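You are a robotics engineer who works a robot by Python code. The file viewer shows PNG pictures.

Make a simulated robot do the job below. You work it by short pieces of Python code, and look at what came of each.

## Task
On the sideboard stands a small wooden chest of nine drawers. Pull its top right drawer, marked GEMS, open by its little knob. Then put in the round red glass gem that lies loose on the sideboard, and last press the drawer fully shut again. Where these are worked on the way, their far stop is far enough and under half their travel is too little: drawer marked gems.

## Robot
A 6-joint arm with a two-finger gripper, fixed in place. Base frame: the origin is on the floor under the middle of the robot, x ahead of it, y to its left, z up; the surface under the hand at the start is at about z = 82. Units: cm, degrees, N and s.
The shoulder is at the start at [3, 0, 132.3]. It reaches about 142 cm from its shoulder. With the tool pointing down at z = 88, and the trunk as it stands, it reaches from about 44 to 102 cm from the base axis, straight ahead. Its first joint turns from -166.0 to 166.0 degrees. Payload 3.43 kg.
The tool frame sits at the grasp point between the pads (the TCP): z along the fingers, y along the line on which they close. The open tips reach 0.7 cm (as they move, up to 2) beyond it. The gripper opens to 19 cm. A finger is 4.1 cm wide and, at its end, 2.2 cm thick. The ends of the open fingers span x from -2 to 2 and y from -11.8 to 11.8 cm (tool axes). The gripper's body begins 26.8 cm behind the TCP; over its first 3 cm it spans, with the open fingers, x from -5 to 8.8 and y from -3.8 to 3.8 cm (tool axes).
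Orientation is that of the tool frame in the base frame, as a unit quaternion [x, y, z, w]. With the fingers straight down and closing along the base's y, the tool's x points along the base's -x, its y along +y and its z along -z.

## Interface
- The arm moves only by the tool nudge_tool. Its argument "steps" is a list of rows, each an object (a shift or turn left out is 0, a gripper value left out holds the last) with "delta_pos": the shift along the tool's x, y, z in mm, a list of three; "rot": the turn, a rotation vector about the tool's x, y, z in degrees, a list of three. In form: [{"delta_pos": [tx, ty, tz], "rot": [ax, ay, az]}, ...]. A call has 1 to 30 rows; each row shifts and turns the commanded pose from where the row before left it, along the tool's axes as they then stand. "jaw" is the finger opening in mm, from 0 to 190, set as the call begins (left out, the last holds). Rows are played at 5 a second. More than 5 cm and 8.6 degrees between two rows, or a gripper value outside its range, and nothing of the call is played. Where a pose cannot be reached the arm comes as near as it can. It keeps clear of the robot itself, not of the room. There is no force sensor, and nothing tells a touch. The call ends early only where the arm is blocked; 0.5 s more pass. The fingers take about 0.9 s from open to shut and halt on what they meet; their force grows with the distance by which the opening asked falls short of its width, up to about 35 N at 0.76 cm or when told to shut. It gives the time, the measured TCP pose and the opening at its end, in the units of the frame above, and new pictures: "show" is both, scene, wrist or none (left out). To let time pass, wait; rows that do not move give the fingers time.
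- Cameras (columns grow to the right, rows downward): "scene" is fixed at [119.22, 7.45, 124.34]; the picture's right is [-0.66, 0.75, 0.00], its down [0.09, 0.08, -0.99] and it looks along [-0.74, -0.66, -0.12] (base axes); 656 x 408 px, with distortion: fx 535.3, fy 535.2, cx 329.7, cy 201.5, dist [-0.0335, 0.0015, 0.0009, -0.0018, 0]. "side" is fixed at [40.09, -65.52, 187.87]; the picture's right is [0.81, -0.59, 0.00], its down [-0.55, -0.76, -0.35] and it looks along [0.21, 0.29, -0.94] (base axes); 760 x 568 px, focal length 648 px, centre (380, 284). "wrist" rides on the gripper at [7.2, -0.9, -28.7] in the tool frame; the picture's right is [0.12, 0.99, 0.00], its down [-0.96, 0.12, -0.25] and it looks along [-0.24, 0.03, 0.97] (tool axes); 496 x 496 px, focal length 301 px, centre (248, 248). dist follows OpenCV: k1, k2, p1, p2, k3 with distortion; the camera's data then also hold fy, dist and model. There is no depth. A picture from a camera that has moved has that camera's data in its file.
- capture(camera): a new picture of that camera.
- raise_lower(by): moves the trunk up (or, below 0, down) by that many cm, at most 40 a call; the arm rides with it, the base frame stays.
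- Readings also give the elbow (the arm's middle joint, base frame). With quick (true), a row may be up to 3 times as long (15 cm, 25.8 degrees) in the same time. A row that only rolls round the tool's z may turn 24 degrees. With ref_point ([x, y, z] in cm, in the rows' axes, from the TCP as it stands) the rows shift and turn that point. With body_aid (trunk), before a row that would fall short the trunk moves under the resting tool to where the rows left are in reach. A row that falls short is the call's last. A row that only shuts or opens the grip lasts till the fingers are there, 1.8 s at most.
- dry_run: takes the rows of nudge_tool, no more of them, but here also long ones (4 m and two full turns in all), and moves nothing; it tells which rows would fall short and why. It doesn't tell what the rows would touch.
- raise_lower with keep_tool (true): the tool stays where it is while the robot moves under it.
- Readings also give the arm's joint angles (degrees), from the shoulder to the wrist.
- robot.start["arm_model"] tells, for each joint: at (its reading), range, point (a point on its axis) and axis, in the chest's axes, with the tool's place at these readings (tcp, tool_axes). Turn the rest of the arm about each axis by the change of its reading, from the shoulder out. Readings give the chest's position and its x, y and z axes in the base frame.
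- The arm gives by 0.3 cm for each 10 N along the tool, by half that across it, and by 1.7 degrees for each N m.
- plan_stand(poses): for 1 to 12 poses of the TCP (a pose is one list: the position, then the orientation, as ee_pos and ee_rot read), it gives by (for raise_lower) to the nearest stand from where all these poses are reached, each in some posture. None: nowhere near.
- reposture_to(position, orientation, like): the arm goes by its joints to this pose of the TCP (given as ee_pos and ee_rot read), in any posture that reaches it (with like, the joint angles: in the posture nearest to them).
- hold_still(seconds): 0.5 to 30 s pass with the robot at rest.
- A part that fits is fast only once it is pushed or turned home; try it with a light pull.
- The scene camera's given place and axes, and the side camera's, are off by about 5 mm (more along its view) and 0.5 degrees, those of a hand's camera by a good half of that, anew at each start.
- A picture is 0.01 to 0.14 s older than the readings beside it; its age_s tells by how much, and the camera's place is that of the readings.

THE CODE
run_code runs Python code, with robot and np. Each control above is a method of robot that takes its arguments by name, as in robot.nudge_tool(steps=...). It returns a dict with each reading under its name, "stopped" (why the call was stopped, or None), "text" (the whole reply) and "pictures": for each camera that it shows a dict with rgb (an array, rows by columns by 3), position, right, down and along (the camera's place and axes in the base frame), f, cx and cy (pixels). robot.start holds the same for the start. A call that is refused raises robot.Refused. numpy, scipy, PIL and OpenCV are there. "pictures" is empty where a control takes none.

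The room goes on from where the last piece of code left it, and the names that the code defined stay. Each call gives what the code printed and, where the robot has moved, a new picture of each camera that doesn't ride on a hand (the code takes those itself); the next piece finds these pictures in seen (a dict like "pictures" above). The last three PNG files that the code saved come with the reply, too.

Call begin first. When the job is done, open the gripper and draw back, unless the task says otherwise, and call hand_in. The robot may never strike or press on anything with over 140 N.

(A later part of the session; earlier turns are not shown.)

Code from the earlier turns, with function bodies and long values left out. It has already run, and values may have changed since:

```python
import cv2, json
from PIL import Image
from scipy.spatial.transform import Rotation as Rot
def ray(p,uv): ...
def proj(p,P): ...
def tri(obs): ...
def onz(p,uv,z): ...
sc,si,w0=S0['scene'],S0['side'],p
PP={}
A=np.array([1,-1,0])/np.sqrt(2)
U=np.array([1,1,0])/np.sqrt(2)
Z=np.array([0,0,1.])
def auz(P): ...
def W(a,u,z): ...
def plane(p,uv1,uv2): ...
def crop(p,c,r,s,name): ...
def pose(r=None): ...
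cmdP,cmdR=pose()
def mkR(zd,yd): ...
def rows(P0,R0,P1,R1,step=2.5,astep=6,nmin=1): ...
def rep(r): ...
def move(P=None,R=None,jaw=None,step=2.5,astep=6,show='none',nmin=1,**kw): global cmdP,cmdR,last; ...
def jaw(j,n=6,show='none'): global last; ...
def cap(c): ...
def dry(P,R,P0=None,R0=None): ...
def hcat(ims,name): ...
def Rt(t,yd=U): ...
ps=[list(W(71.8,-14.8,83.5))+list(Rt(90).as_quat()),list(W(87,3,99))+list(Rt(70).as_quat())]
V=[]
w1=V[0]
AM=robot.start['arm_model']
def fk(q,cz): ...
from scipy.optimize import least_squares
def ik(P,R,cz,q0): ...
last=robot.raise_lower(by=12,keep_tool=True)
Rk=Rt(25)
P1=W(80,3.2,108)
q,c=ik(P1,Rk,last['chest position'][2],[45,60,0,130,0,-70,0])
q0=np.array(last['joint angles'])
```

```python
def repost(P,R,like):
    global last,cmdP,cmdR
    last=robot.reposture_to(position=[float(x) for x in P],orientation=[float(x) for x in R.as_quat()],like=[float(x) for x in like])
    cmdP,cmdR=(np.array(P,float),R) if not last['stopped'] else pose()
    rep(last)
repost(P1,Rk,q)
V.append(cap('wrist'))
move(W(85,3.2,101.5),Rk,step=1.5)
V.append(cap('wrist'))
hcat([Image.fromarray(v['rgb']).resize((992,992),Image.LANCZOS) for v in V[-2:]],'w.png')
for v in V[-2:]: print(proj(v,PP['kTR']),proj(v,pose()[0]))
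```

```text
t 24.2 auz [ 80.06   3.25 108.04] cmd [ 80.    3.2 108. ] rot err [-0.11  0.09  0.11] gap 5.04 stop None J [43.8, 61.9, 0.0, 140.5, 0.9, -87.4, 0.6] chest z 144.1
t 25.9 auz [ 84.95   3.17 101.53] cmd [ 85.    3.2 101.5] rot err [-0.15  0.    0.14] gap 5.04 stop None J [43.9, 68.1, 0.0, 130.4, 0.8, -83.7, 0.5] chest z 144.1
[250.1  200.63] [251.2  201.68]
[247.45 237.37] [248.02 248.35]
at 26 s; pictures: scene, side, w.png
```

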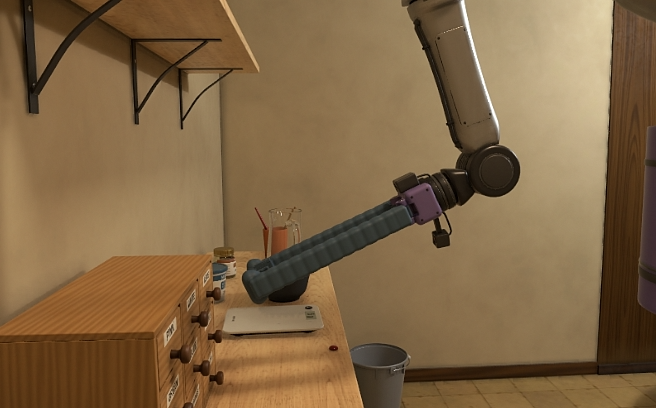

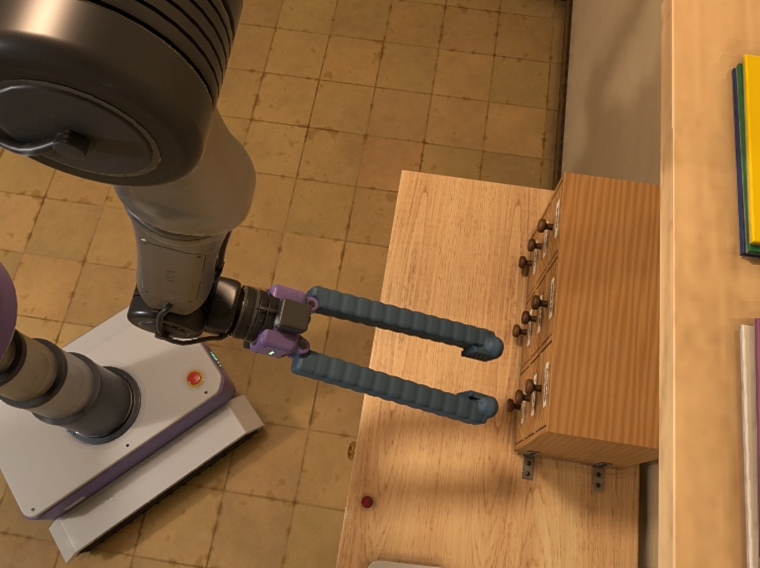

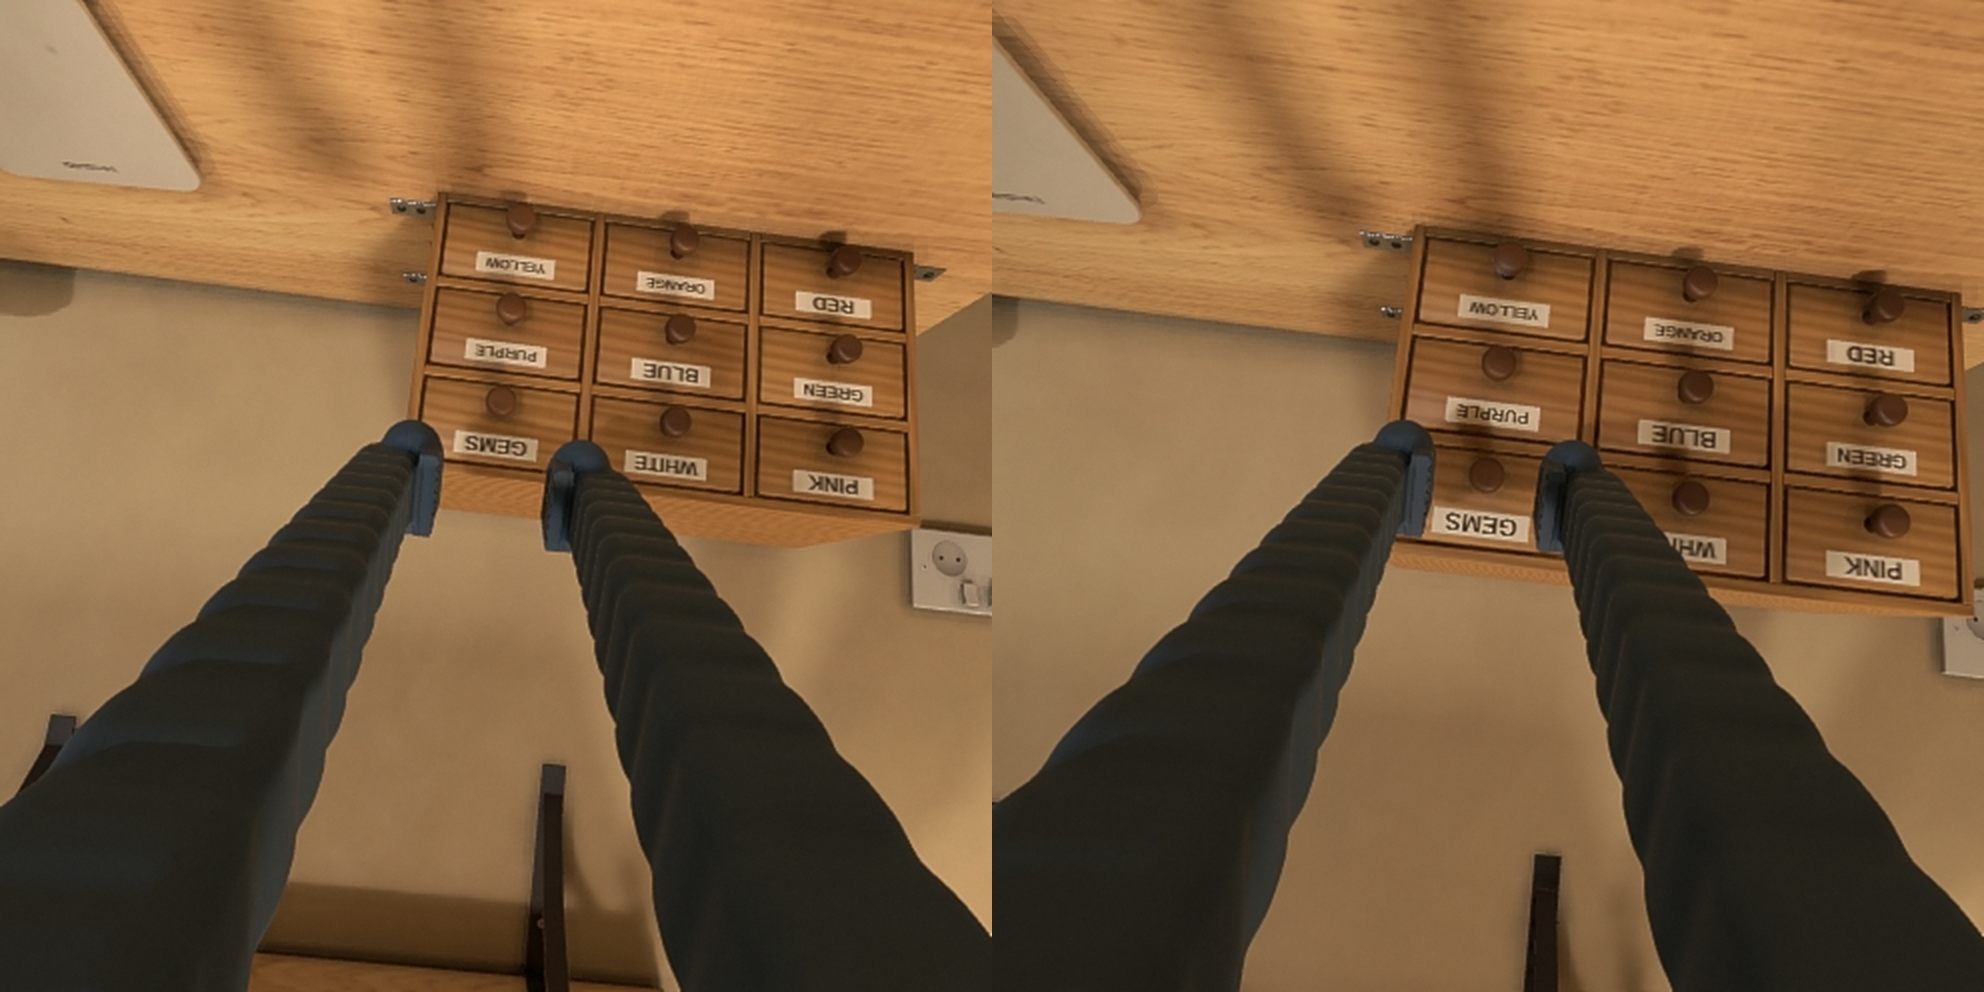

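```python
move(W(88,3.25,98.8),Rk,step=1.2,jaw=42)
move(W(90.6,3.25,98.8),Rk,step=0.6)
def look(P=None,rs=(45,45,60),name='a.png',gam=0.8):
    P=pose()[0] if P is None else P
    out=[];pics={}
    for c,r in zip(('scene','side','wrist'),rs):
        p=cap(c);pics[c]=p;I=crop(p,proj(p,P),r,1,None).resize((640,640),Image.BICUBIC)
        out.append(Image.fromarray((255*(np.array(I)/255.)**gam).astype(np.uint8)))
    hcat(out,name);return pics
L=look()
```

```text
t 27.3 auz [87.82  3.19 98.8 ] cmd [88.    3.25 98.8 ] rot err [-0.2  -0.02  0.05] gap 4.24 stop None J [44.0, 70.4, 0.0, 125.0, 0.7, -80.5, 0.4] chest z 144.1
t 28.8 auz [90.45  3.17 98.85] cmd [90.6   3.25 98.8 ] rot err [-0.15  0.    0.14] gap 4.24 stop None J [44.0, 70.1, 0.0, 121.8, 0.8, -77.0, 0.4] chest z 144.1
at 29 s; pictures: scene, side, a.png
```

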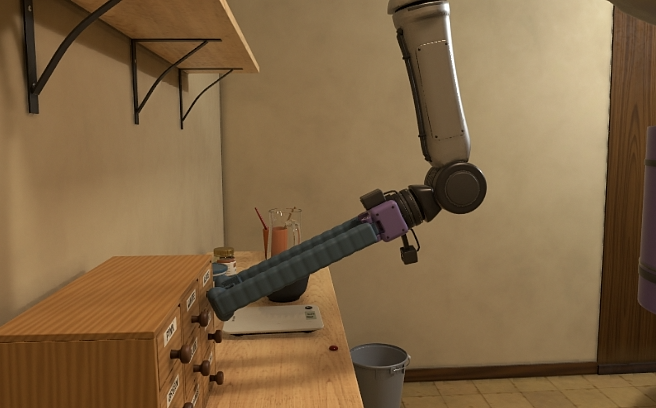

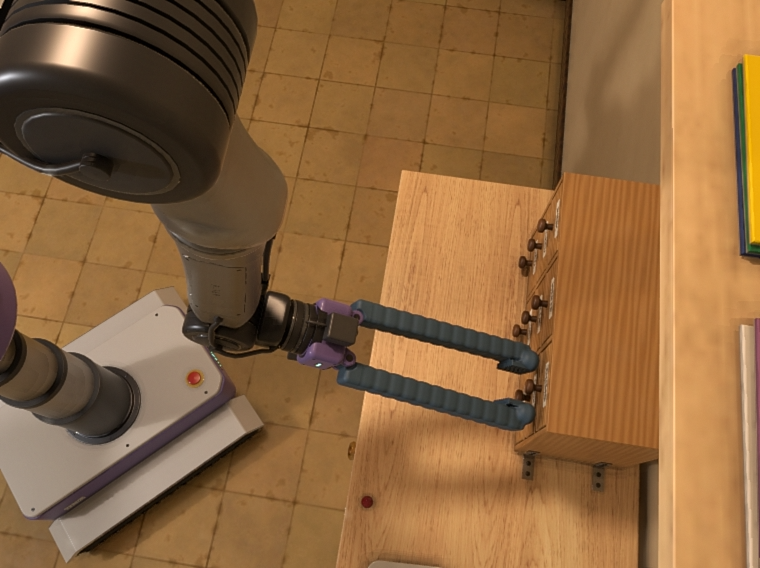

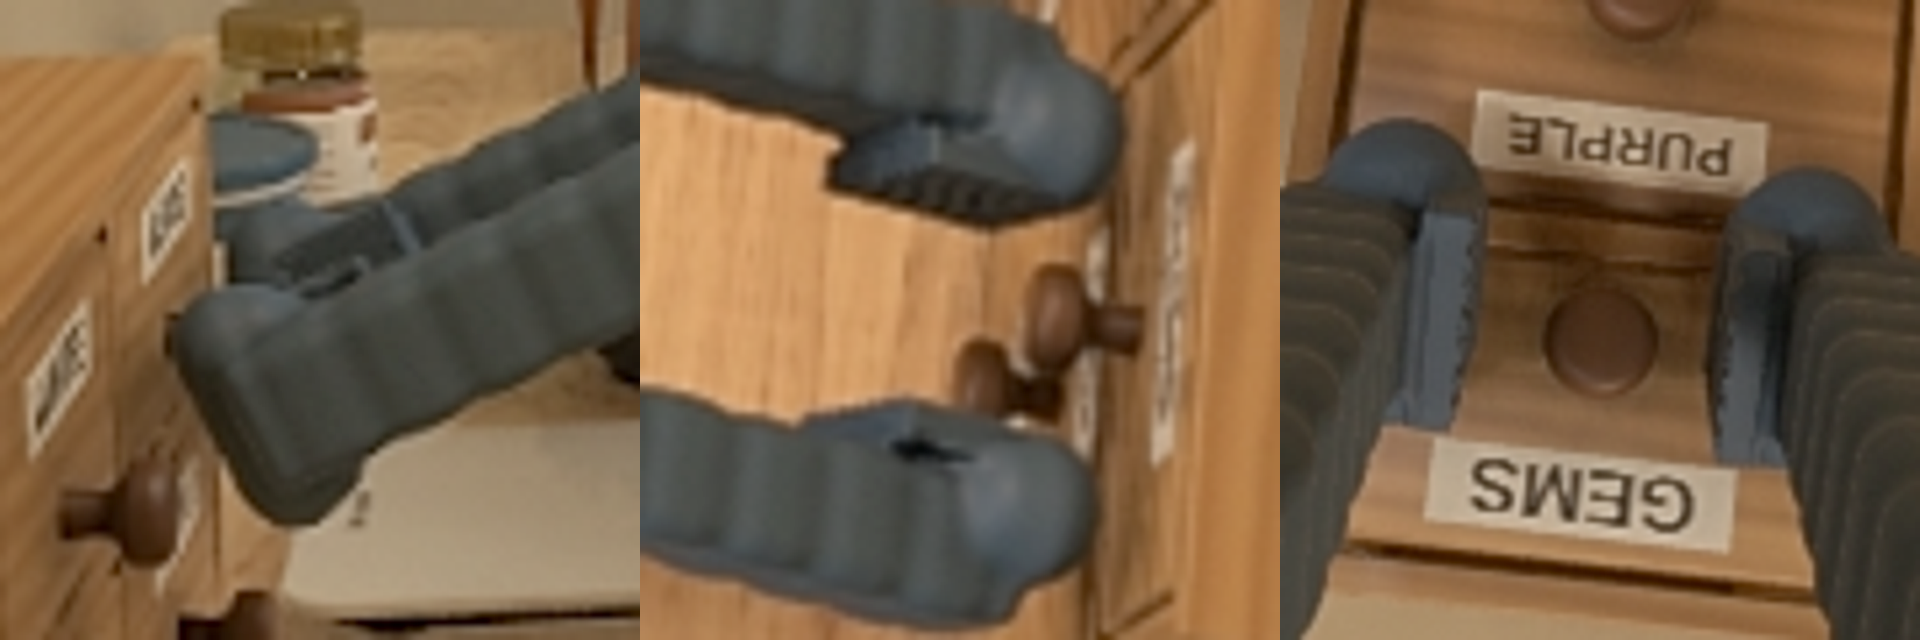

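```python
move(W(91.25,3.33,98.85),Rk,step=0.3)
jaw(26,3)
jaw(10,5)
L=look()
```

```text
t 29.8 auz [91.17  3.36 98.87] cmd [91.25  3.33 98.85] rot err [-0.13 -0.21  0.05] gap 4.24 stop None J [43.9, 70.0, 0.0, 120.9, 0.8, -76.0, 0.4] chest z 144.1
t 30.7 auz [91.16  3.39 98.89] cmd [91.25  3.33 98.85] rot err [-0.13 -0.21  0.05] gap 2.62 stop None J [43.9, 70.0, 0.0, 120.9, 1.0, -76.0, 0.4] chest z 144.1
t 32.1 auz [91.24  3.33 98.81] cmd [91.25  3.33 98.85] rot err [-0.2  -0.02  0.05] gap 2.16 stop None J [43.8, 70.0, 0.0, 121.0, 0.9, -76.0, 0.3] chest z 144.1
at 32 s; pictures: scene, side, a.png
```

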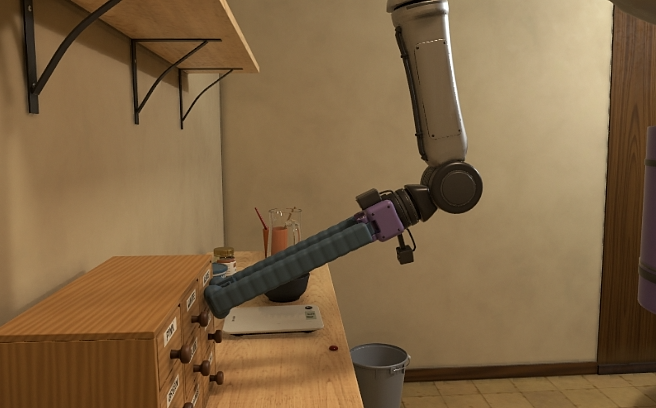

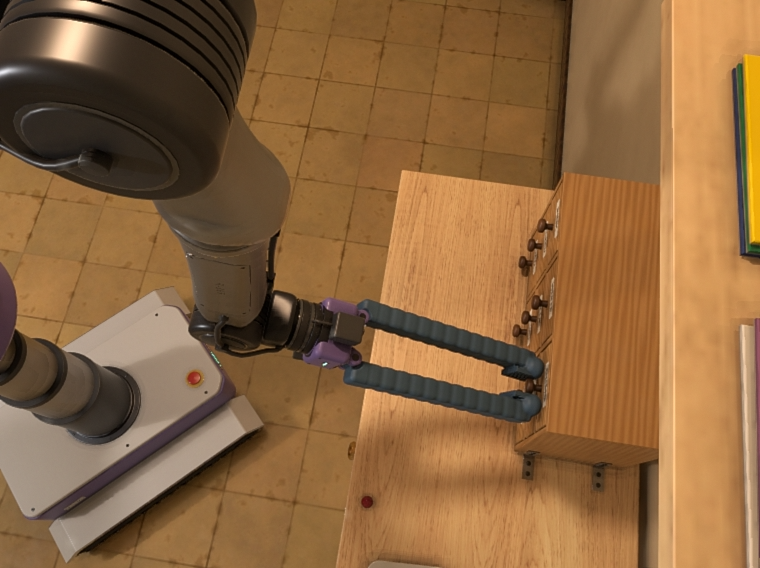

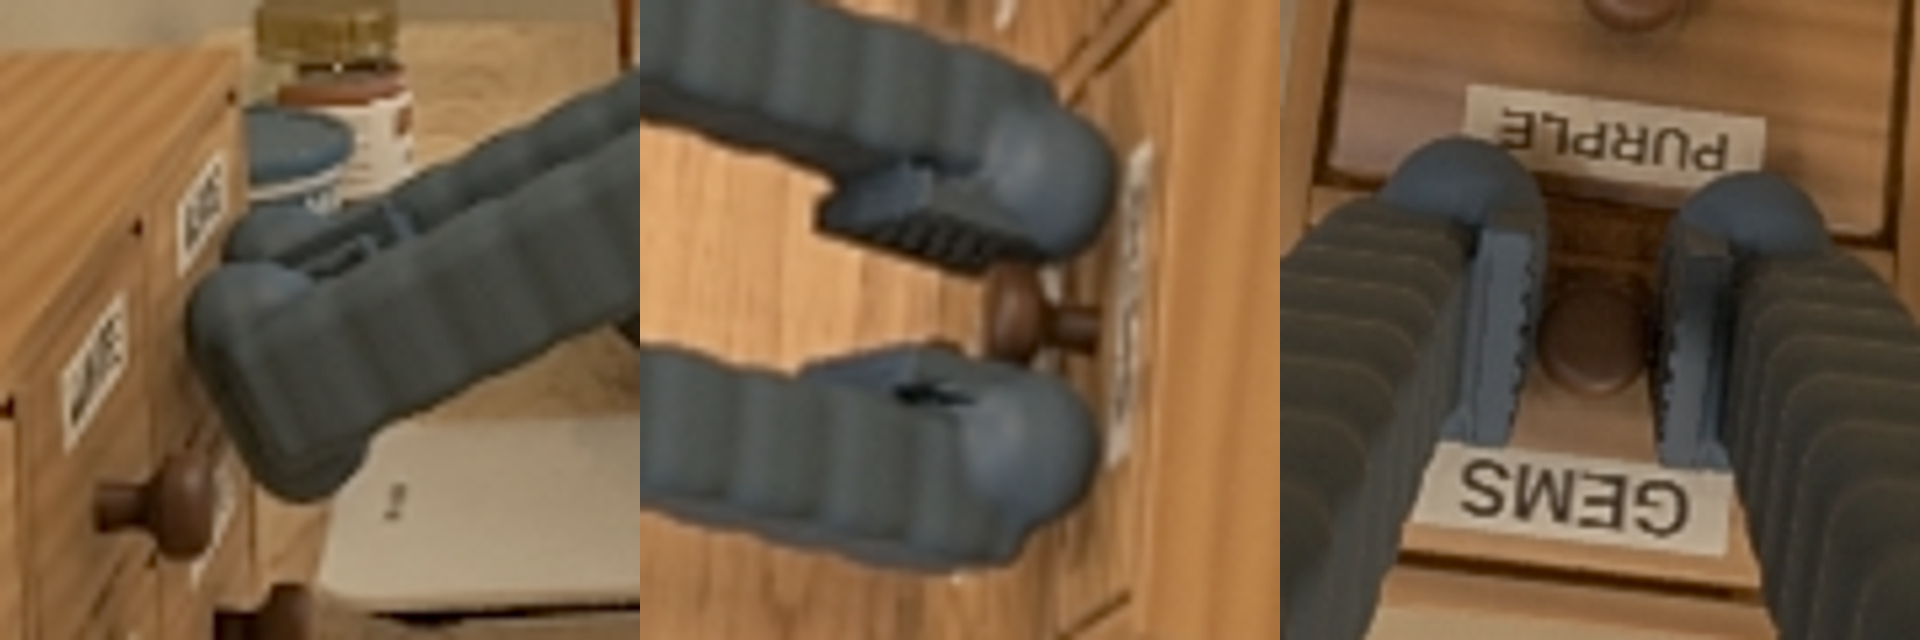

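```python
a0=91.25
for d in (1.0,3.0,6.0):
    move(W(a0-d,3.33,98.85),Rk,step=0.4)
    if last['stopped'] or auz(pose()[0])[0]-(a0-d)>0.6: break
L=look(rs=(70,80,70))
```

```text
t 33.0 auz [90.37  3.37 98.81] cmd [90.25  3.33 98.85] rot err [-0.2  -0.02  0.05] gap 2.16 stop None J [43.8, 70.1, 0.0, 122.1, 0.9, -77.3, 0.3] chest z 144.1
t 34.6 auz [88.38  3.39 98.78] cmd [88.25  3.33 98.85] rot err [-0.2  -0.02  0.05] gap 2.16 stop None J [43.7, 70.4, 0.0, 124.5, 1.0, -80.0, 0.4] chest z 144.1
t 36.5 auz [85.26  3.41 98.94] cmd [85.25  3.33 98.85] rot err [-0.2  -0.02  0.05] gap 2.16 stop None J [43.7, 71.0, 0.0, 128.2, 1.0, -84.4, 0.5] chest z 144.1
at 37 s; pictures: scene, side, a.png
```

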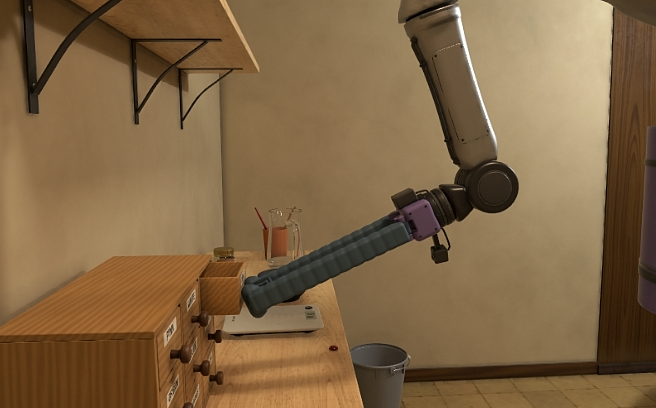

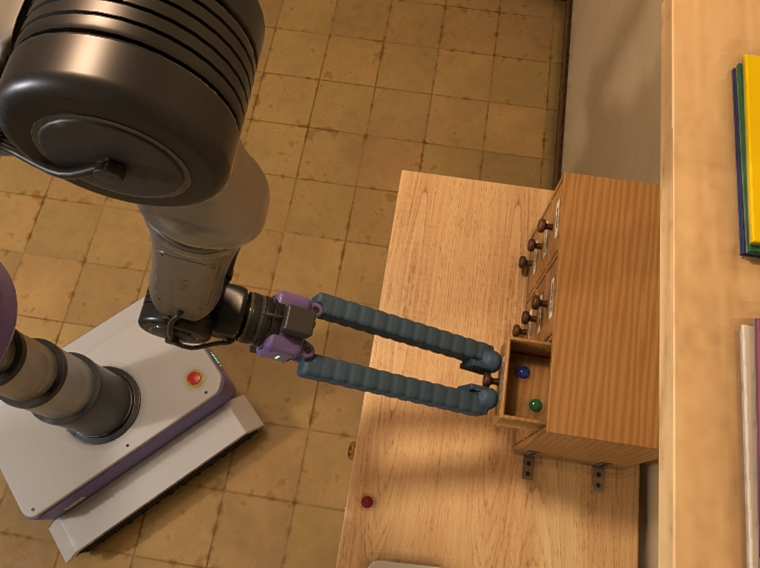

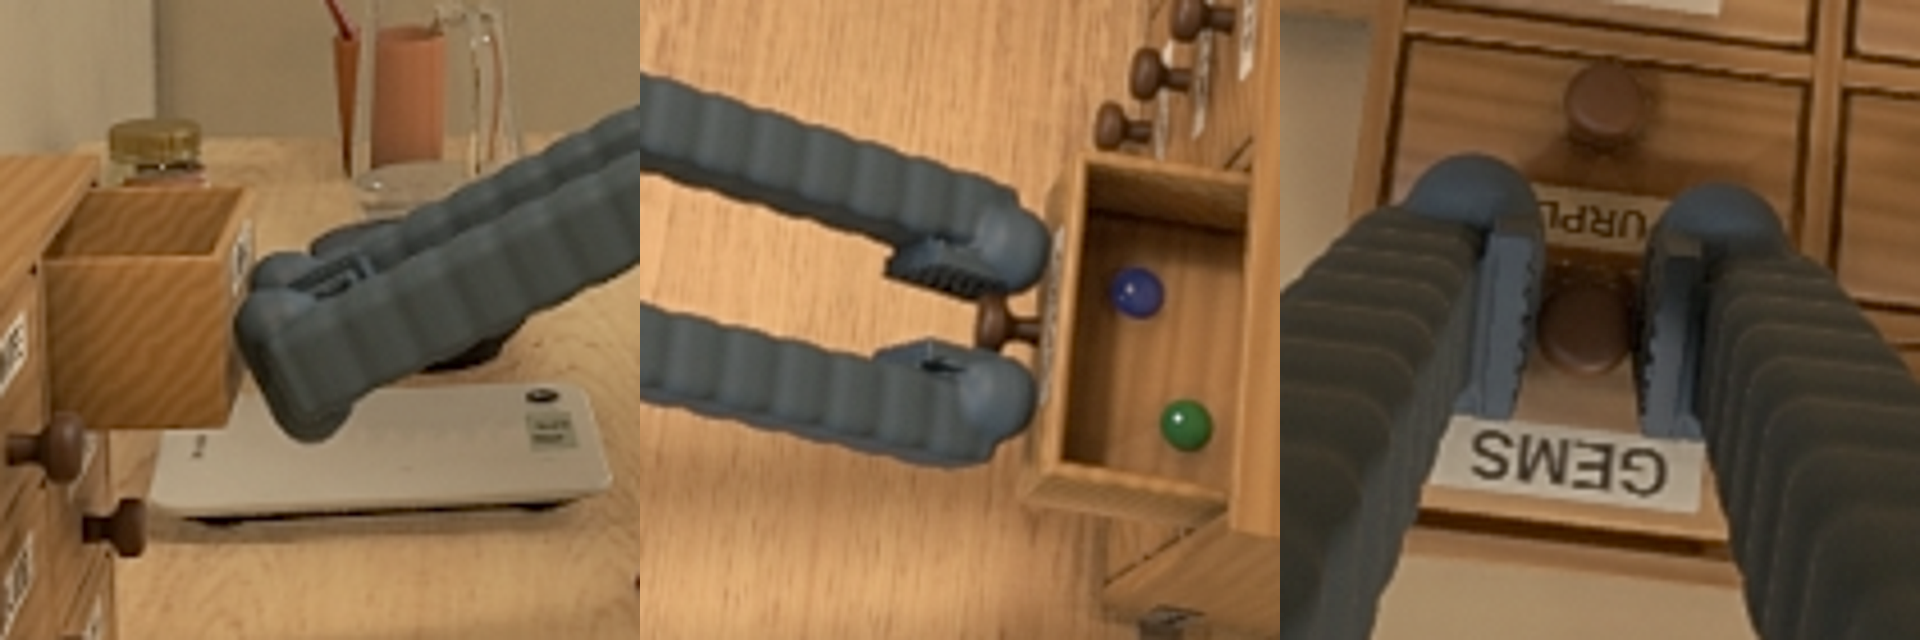

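```python
for d in (7.5,8.5,9.0,9.5,10,10.5,11,11.5):
    move(W(a0-d,3.33,98.85),Rk,step=0.3)
    lag=auz(pose()[0])[0]-(a0-d)
    if last['stopped'] or lag>0.35 or last['finger_gap']<2.0: break
print(d,lag)
L=look(pose()[0]+5*A,rs=(70,80,70))
```

```text
t 38.1 auz [83.73  3.36 98.96] cmd [83.75  3.33 98.85] rot err [-0.2  -0.02  0.05] gap 2.16 stop None J [43.7, 71.4, 0.0, 130.0, 1.0, -86.6, 0.5] chest z 144.1
t 39.1 auz [82.7   3.37 98.95] cmd [82.75  3.33 98.85] rot err [-0.2  -0.02  0.05] gap 2.16 stop None J [43.7, 71.8, 0.0, 131.2, 1.0, -88.1, 0.6] chest z 144.1
t 39.8 auz [82.37  3.3  98.82] cmd [82.25  3.33 98.85] rot err [-0.2  -0.02  0.05] gap 2.16 stop None J [43.6, 71.9, 0.0, 131.7, 1.0, -88.8, 0.6] chest z 144.1
t 40.5 auz [81.73  3.27 98.89] cmd [81.75  3.33 98.85] rot err [-0.2  -0.02  0.05] gap 2.16 stop None J [43.6, 72.1, 0.0, 132.4, 1.0, -89.6, 0.6] chest z 144.1
t 41.1 auz [81.24  3.44 98.82] cmd [81.25  3.33 98.85] rot err [-0.2  -0.02  0.05] gap 2.16 stop None J [43.6, 72.3, 0.0, 133.0, 1.0, -90.4, 0.6] chest z 144.1
t 41.9 auz [80.81  3.28 98.85] cmd [80.75  3.33 98.85] rot err [-0.13 -0.21  0.05] gap 2.16 stop None J [43.6, 72.6, 0.0, 133.5, 1.0, -91.3, 0.6] chest z 144.1
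t 42.6 auz [80.3   3.37 98.85] cmd [80.25  3.33 98.85] rot err [-0.13 -0.21  0.05] gap 2.16 stop None J [43.6, 72.8, 0.0, 134.0, 1.0, -92.0, 0.6] chest z 144.1
t 43.4 auz [79.6   3.39 98.83] cmd [79.75  3.33 98.85] rot err [-0.13 -0.21  0.05] gap 2.16 stop None J [43.6, 73.0, 0.0, 134.6, 1.1, -92.9, 0.7] chest z 144.1
11.5 -0.1509896418303498
at 43 s; pictures: scene, side, a.png
```

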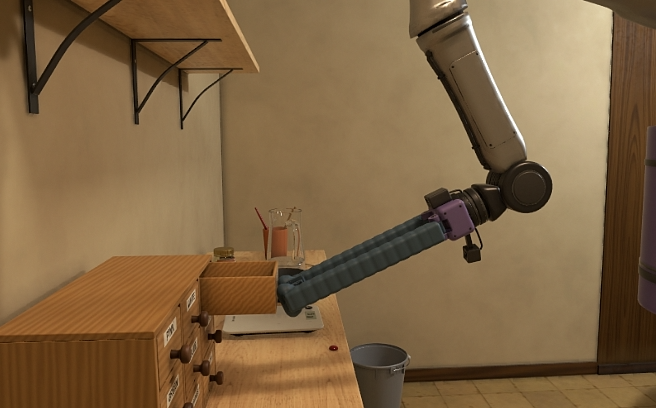

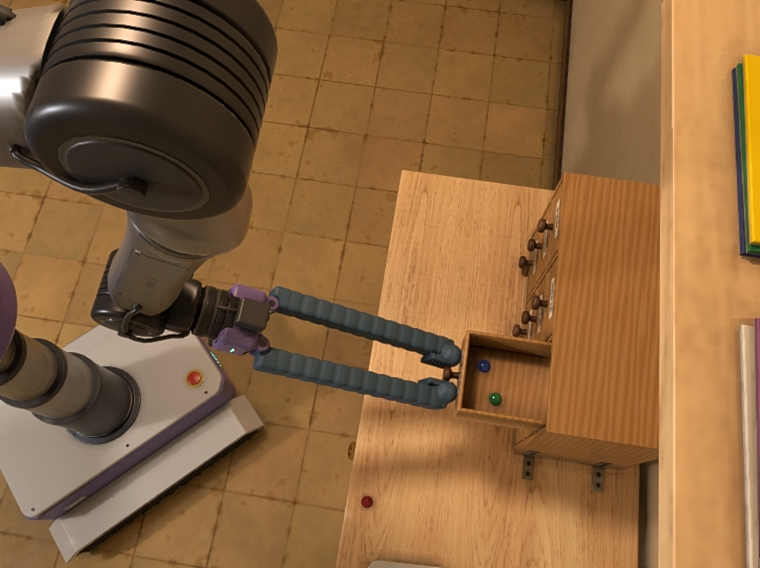

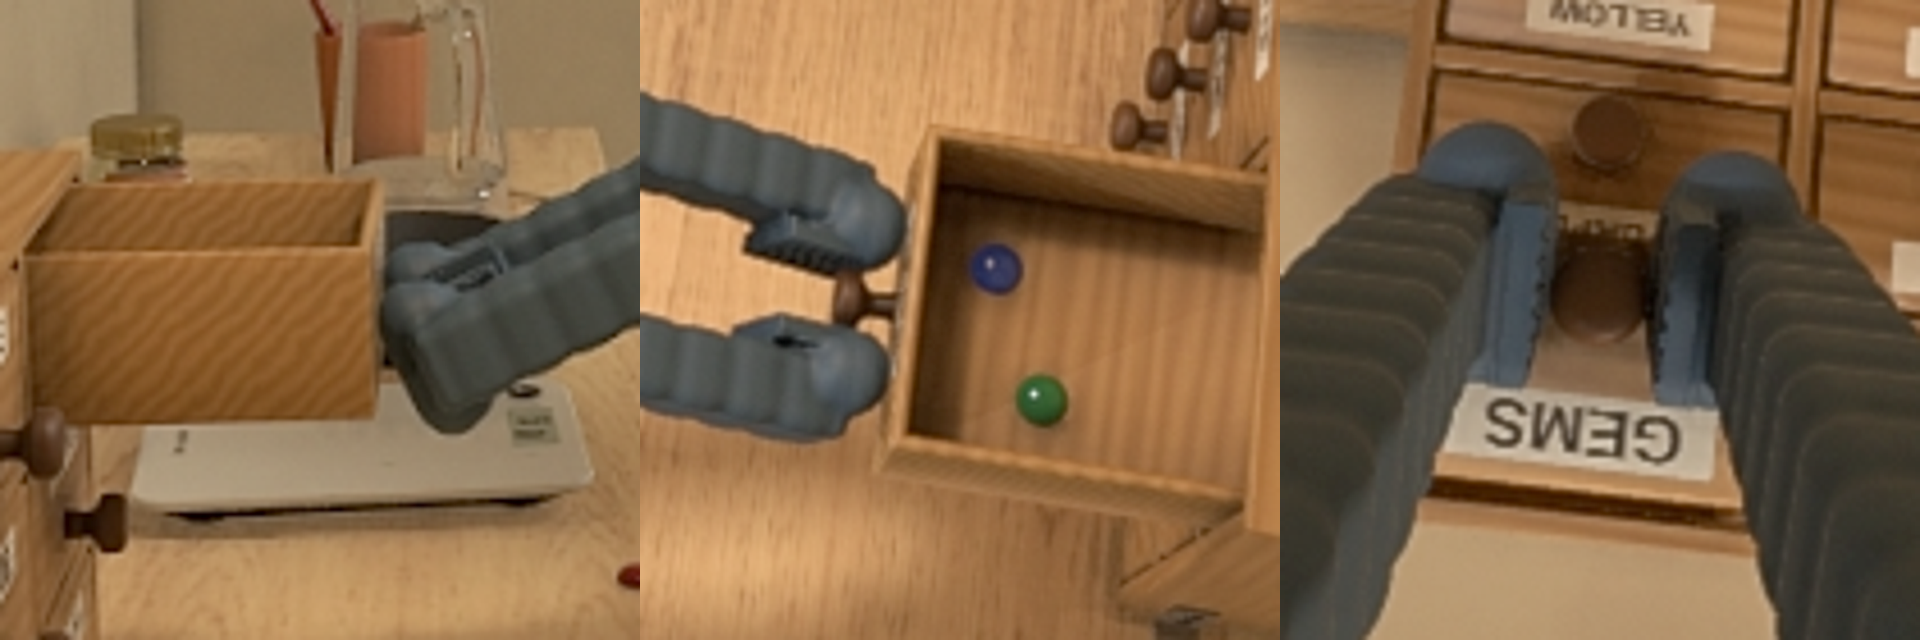

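```python
for d in (11.9,12.3,12.7,13.1):
    move(W(a0-d,3.33,98.85),Rk,step=0.2)
    lag=auz(pose()[0])[0]-(a0-d)
    if last['stopped'] or lag>0.3 or last['finger_gap']<2.0: break
print(d,lag)
L=look(pose()[0]+5*A,rs=(70,80,70))
```

```text
t 44.0 auz [79.37  3.22 98.84] cmd [79.35  3.33 98.85] rot err [-0.3  -0.14 -0.02] gap 2.16 stop None J [43.6, 73.1, 0.0, 135.1, 1.1, -93.3, 0.7] chest z 144.09
t 44.7 auz [78.8   3.28 98.93] cmd [78.95  3.33 98.85] rot err [-0.3  -0.14 -0.02] gap 2.16 stop None J [43.5, 73.3, 0.0, 135.6, 1.1, -94.0, 0.7] chest z 144.1
t 45.3 auz [78.61  3.3  98.9 ] cmd [78.55  3.33 98.85] rot err [-0.21 -0.17 -0.08] gap 2.16 stop None J [43.5, 73.5, 0.0, 135.9, 1.1, -94.5, 0.7] chest z 144.1
t 46.0 auz [78.27  3.43 98.96] cmd [78.15  3.33 98.85] rot err [-0.13 -0.36 -0.07] gap 2.13 stop None J [43.5, 73.7, 0.0, 136.3, 1.1, -95.2, 0.7] chest z 144.1
13.1 0.11964960953893922
at 46 s; pictures: scene, side, a.png
```

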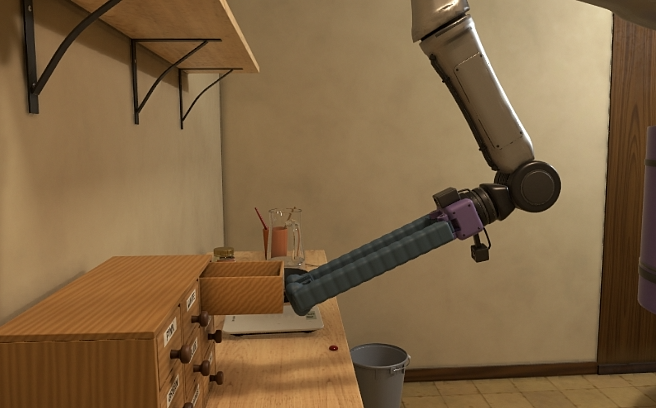

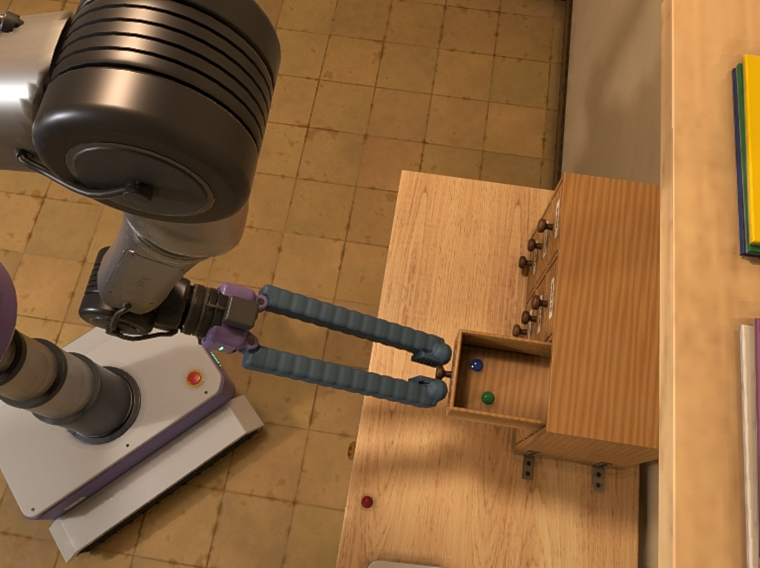

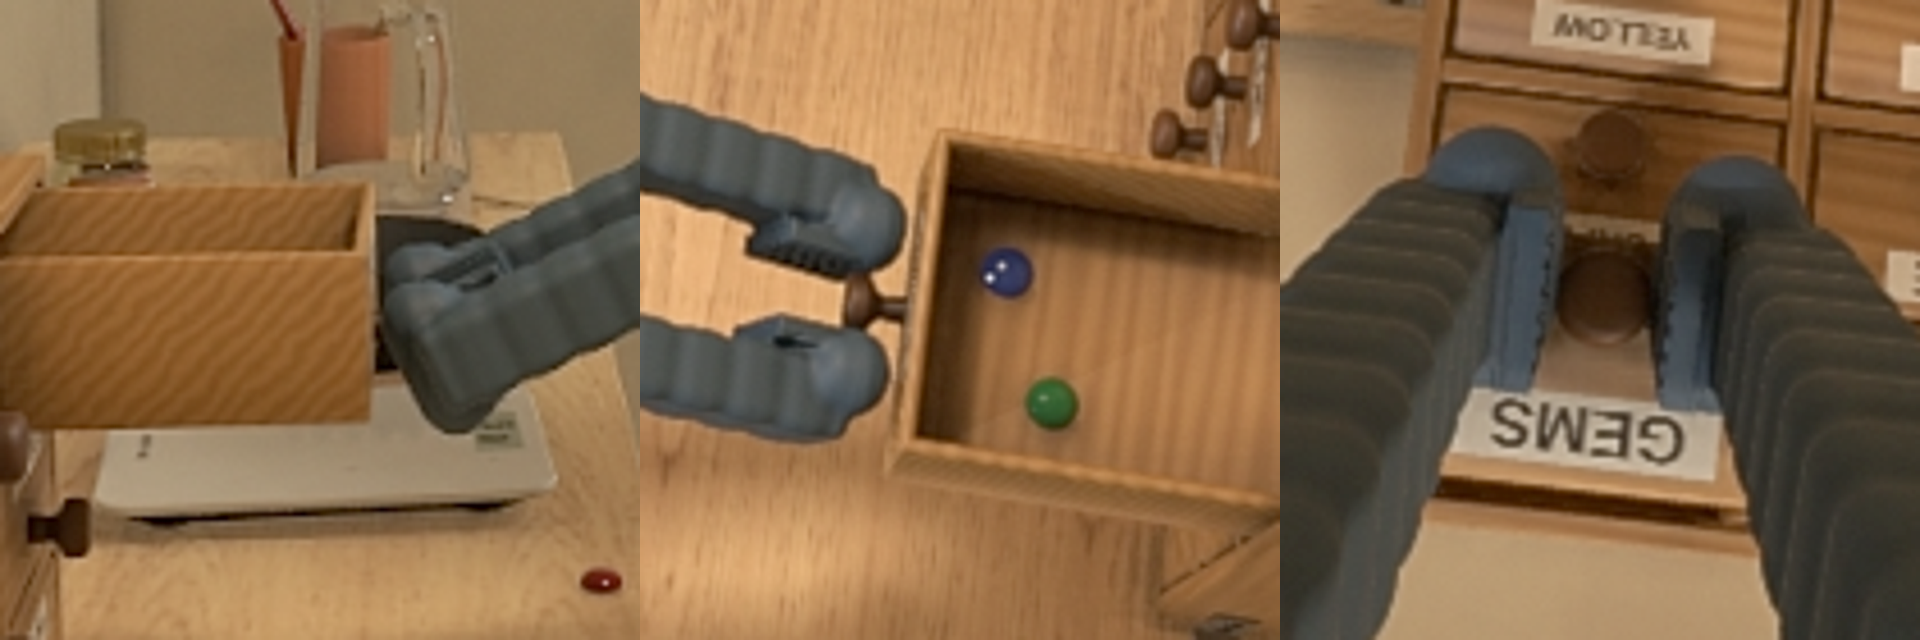

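```python
jaw(45,5)
move(W(75.5,3.33,100.5),Rk,step=0.8)
move(W(75.5,3.33,106),Rk,step=1.5)
s=cap('side');c_=cap('scene');SO=(s,c_)
crop(s,(500,380),70,7,'a.png');crop(c_,(245,288),60,8,'b.png')
P2=W(70,-3,108);R2=Rt(90)
q,c=ik(P2,R2,last['chest position'][2],[45,40,0,110,0,30,0]);print(q,c)
q0=np.array(last['joint angles'])
for t in np.linspace(0,1,6): print(auz(fk(q0+(q-q0)*t,last['chest position'][2])[0]))
```

```text
t 47.4 auz [78.02  3.17 98.79] cmd [78.15  3.33 98.85] rot err [ 0.03  0.29 -0.03] gap 4.51 stop None J [43.4, 73.5, 0.0, 136.6, 1.5, -94.9, 0.9] chest z 144.1
t 48.7 auz [ 75.63   3.21 100.48] cmd [ 75.5    3.33 100.5 ] rot err [0.09 0.31 0.06] gap 4.51 stop None J [43.2, 73.0, 0.0, 140.6, 1.7, -98.4, 1.0] chest z 144.1
t 50.0 auz [ 75.26   3.3  105.93] cmd [ 75.5    3.33 106.  ] rot err [-0.1   0.24  0.05] gap 4.51 stop None J [43.2, 66.4, 0.0, 144.8, 1.7, -95.9, 1.0] chest z 144.1
[ 49.24  42.09  -0.   105.9   -0.07  32.04  -4.18] 3.184701133591406e-17
[ 75.18   3.15 106.15]
[77.49  1.94 99.62]
[78.21  0.75 96.27]
[77.21 -0.47 96.47]
[ 74.47  -1.74 100.39]
[ 70.  -3. 108.]
at 50 s; pictures: scene, side, a.png, b.png
```

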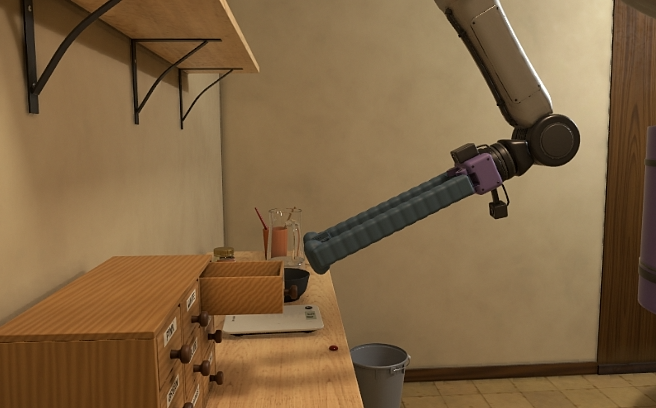

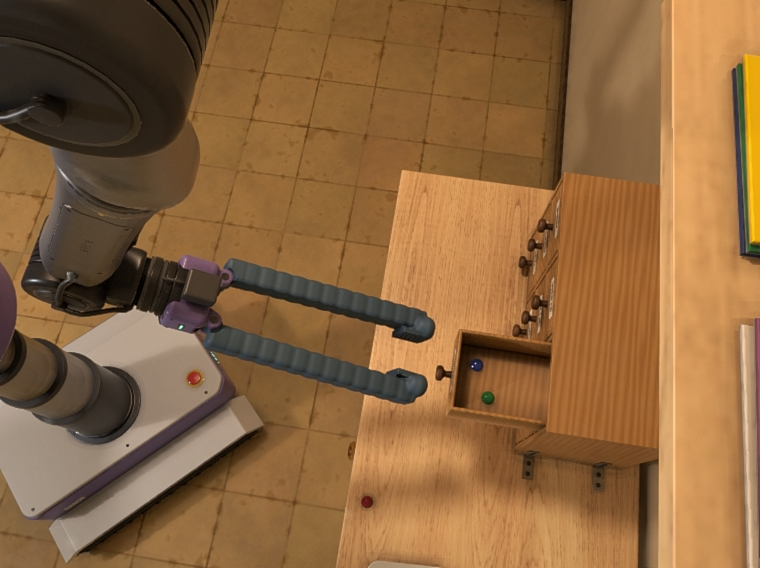

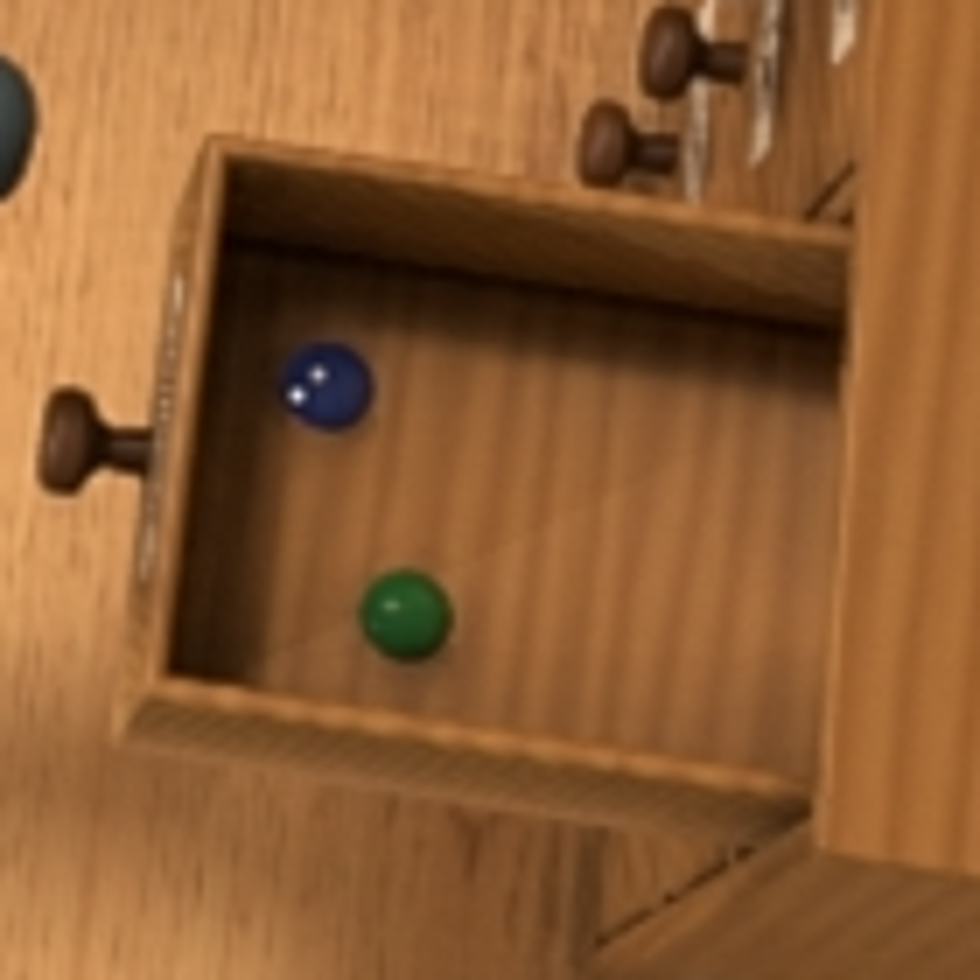

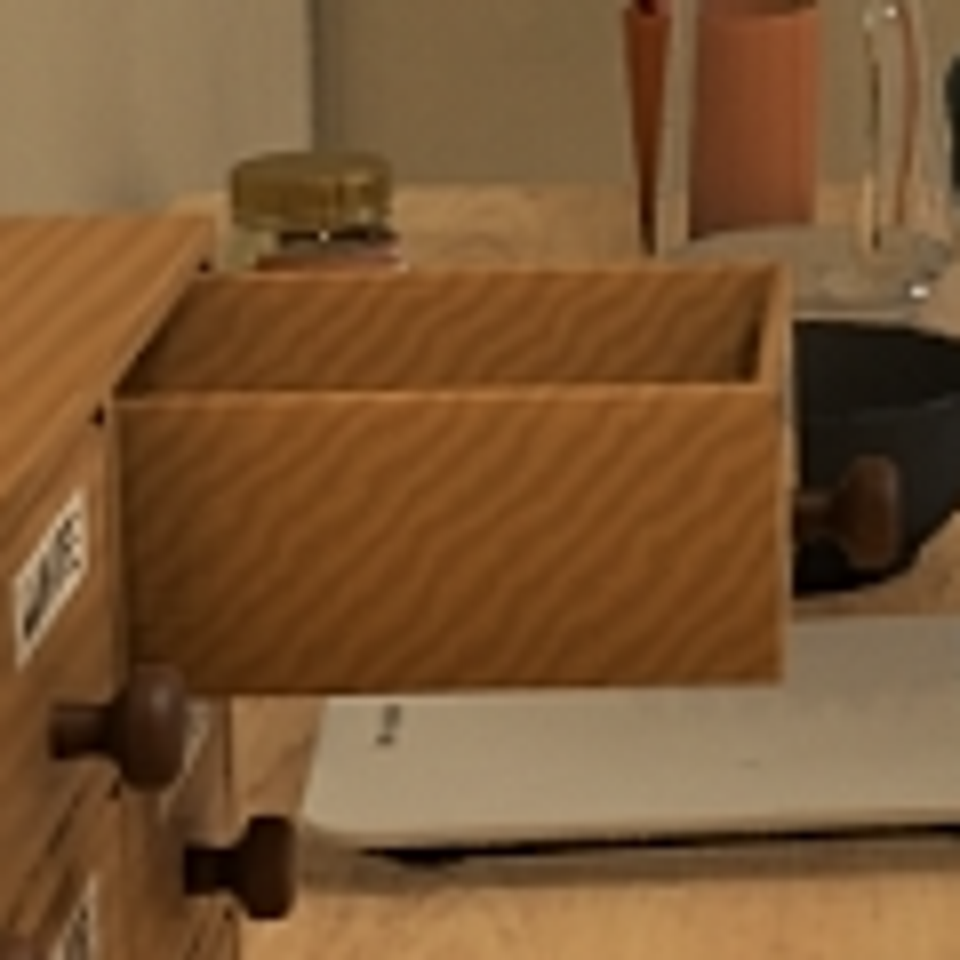

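```python
def un(c,r,s,xy): return (c[0]-r+xy[0]/s,c[1]-r+xy[1]/s)
f1=lambda xy:un((500,380),70,7,xy); f2=lambda xy:un((245,288),60,8,xy)
for n,a,b in [('outFL',(207,135),(785,390)),('outFR',(148,695),(790,262)),('botFR',(113,738),None),('knob',(73,440),(868,512))]:
    if b: 
        P,e=tri([(s,f1(a)),(c_,f2(b))]);print(n,auz(P),e)
for n,a in [('inFL',(225,155)),('inFR',(167,675)),('inBL',(850,245)),('inBR',(815,785))]: print(n,auz(onz(s,f1(a),102.7)))
for n,a in [('blue',(326,386)),('green',(406,615))]: print(n,auz(onz(s,f1(a),97.3)))
print('botFL',auz(tri([(s,f1((175,205))),(c_,f2((783,682)))])[0]))
P1=W(78,3.3,116);R1=Rt(40)
dry(P1,R1)
qa,_=ik(P1,R1,144.1,last['joint angles'])
P2=W(68,0,116);R2=Rt(90)
q,c=ik(P2,R2,144.1,[45,40,0,110,0,30,0]);print(qa,q,c)
for t in np.linspace(0,1,6): print(auz(fk(qa+(q-qa)*t,144.1)[0]))
```

```text
outFL [ 81.33   8.93 102.82] [array([-0.6, -0.1]), array([-0.5, -0. ])]
outFR [ 81.49  -2.06 102.75] [array([-0.6, -0.1]), array([-0.5, -0. ])]
knob [79.77  3.49 98.75] [array([-0.3, -0.1]), array([-0.3,  0. ])]
inFL [ 81.81   8.62 102.7 ]
inFR [ 81.88  -1.63 102.7 ]
inBL [ 93.98   8.73 102.7 ]
inBR [ 94.01  -1.76 102.7 ]
blue [84.85  5.76 97.3 ]
green [86.92  1.36 97.3 ]
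botFL [81.36  9.15 97.07]
every row is in reach
[ 43.37  39.13   0.   140.57   1.67 -49.66  -0.06] [ 46.77  34.57   0.   107.55  -0.05  37.92  -1.72] 1.7574916978304324e-27
[ 78.    3.3 116. ]
[ 77.81   2.81 112.5 ]
[ 76.62   2.24 110.67]
[ 74.51   1.57 110.62]
[ 71.6    0.81 112.4 ]
[ 68.  -0. 116.]
at 50 s; pictures: scene, side
```

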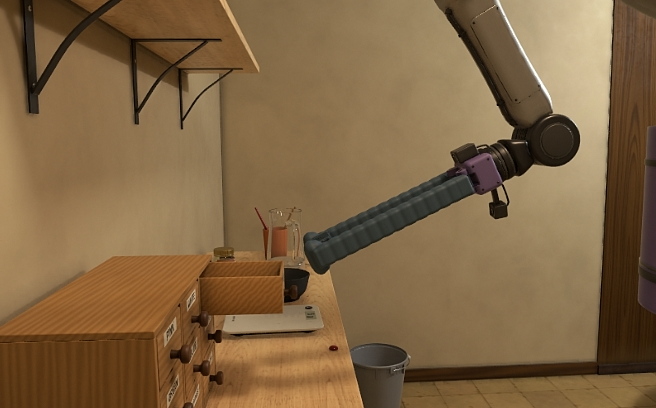

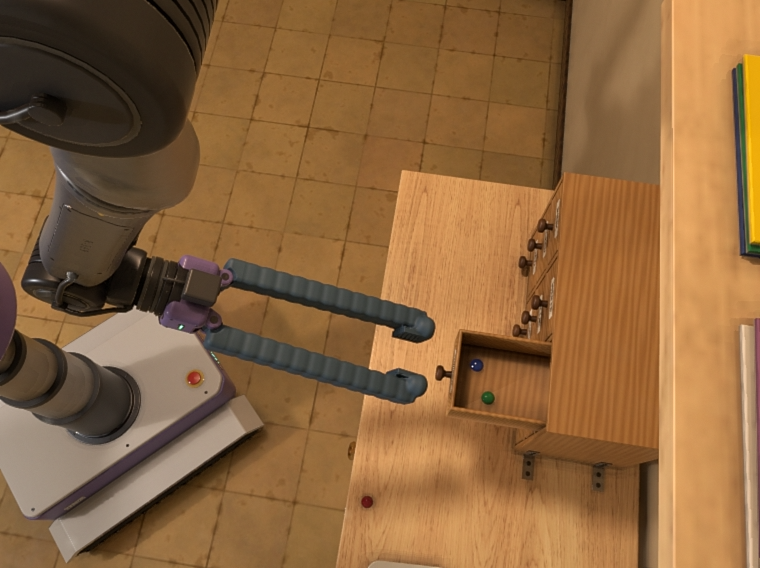

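```python
move(P1,R1,step=2,astep=4)
repost(P2,R2,q)
Rg=mkR(-Z,-A)
move(W(70,-14.8,104),Rt(90),step=2.5)
GV=[cap('wrist')]
move(W(71.8,-14.8,96),Rg,step=2,astep=7,jaw=40)
GV.append(cap('wrist'))
move(W(71.8,-14.8,88),Rg,step=1.5)
GV.append(cap('wrist'))
hcat([Image.fromarray(v['rgb']).resize((660,660),Image.LANCZOS) for v in GV],'w.png')
def findred(p,guess,r=14):
    c=proj(p,guess);x0,y0=int(c[0])-r,int(c[1])-r
    im=p['rgb'][y0:y0+2*r,x0:x0+2*r].astype(float)
    big=cv2.resize(im,None,fx=8,fy=8,interpolation=cv2.INTER_CUBIC)
    g=big[...,1];bg=np.median(g);ratio=big[...,1]/(big[...,0]+1)
    m=((ratio<0.45)).astype(np.uint8)
    n,lab,st,ce=cv2.connectedComponentsWithStats(m)
    k=1+np.argmax(st[1:,4]);cnt=cv2.findContours((lab==k).astype(np.uint8),cv2.RETR_EXTERNAL,cv2.CHAIN_APPROX_NONE)[0][0]
    el=cv2.fitEllipse(cv2.convexHull(cnt))
    return np.array([x0+(el[0][0]+.5)/8,y0+(el[0][1]+.5)/8]),np.array(el[1])/8
obs=[]
for v in GV+[w1]:
    uv,sz=findred(v,W(71.8,-14.8,81.6),18);obs.append((v,uv));print(uv,sz)
Pg,e=tri(obs);print(auz(Pg),e)
uv,sz=findred(sc,Pg);print(uv,sz,sz*np.linalg.norm(Pg-sc['position'])/535)
uv2,sz=findred(si,Pg);print(uv2,sz)
print(auz(tri([(sc,uv),(si,uv2)])[0]))
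```

```text
t 51.7 auz [ 77.96   3.27 115.94] cmd [ 78.    3.3 116. ] rot err [ 0.06 -0.06  0.12] gap 4.51 stop None J [43.6, 39.0, 0.0, 140.9, 1.5, -50.1, 0.1] chest z 144.09
t 55.5 auz [ 67.99  -0.08 116.08] cmd [ 68.  -0. 116.] rot err [ 0.21 -0.09  0.18] gap 4.51 stop None J [46.8, 34.2, 0.0, 107.9, -0.2, 37.7, -1.5] chest z 144.1
t 58.3 auz [ 69.99 -14.89 104.09] cmd [ 70.  -14.8 104. ] rot err [ 0.21 -0.09  0.18] gap 4.51 stop None J [59.0, 46.2, 0.0, 103.5, -0.2, 30.1, -13.6] chest z 144.23
t 61.4 auz [ 71.83 -14.79  95.91] cmd [ 71.8 -14.8  96. ] rot err [-0.39  0.34 -0.03] gap 3.98 stop None J [58.5, 54.0, 0.0, 99.7, -0.7, 26.5, -103.0] chest z 144.23
t 63.1 auz [ 71.81 -14.85  87.95] cmd [ 71.8 -14.8  88. ] rot err [-0.24  0.27  0.08] gap 3.98 stop None J [58.5, 61.0, 0.0, 97.7, -0.8, 21.6, -102.7] chest z 144.23
[248.9  224.53] [ 9.9  10.06]
[246.47 224.09] [11.93 12.25]
[246.79 236.24] [14.73 15.26]
[168.43 171.48] [7.46 8.42]
[ 71.78 -14.67  81.77] [array([-0.7,  0.6]), array([1.5, 0.4]), array([ 1.2, -1. ]), array([0.9, 1.3])]
[333.58 348.29] [4.73 8.56] [1.   1.81]
[367.12 502.02] [10.96 11.46]
[ 71.96 -14.44  81.47]
at 63 s; pictures: scene, side, w.png
```

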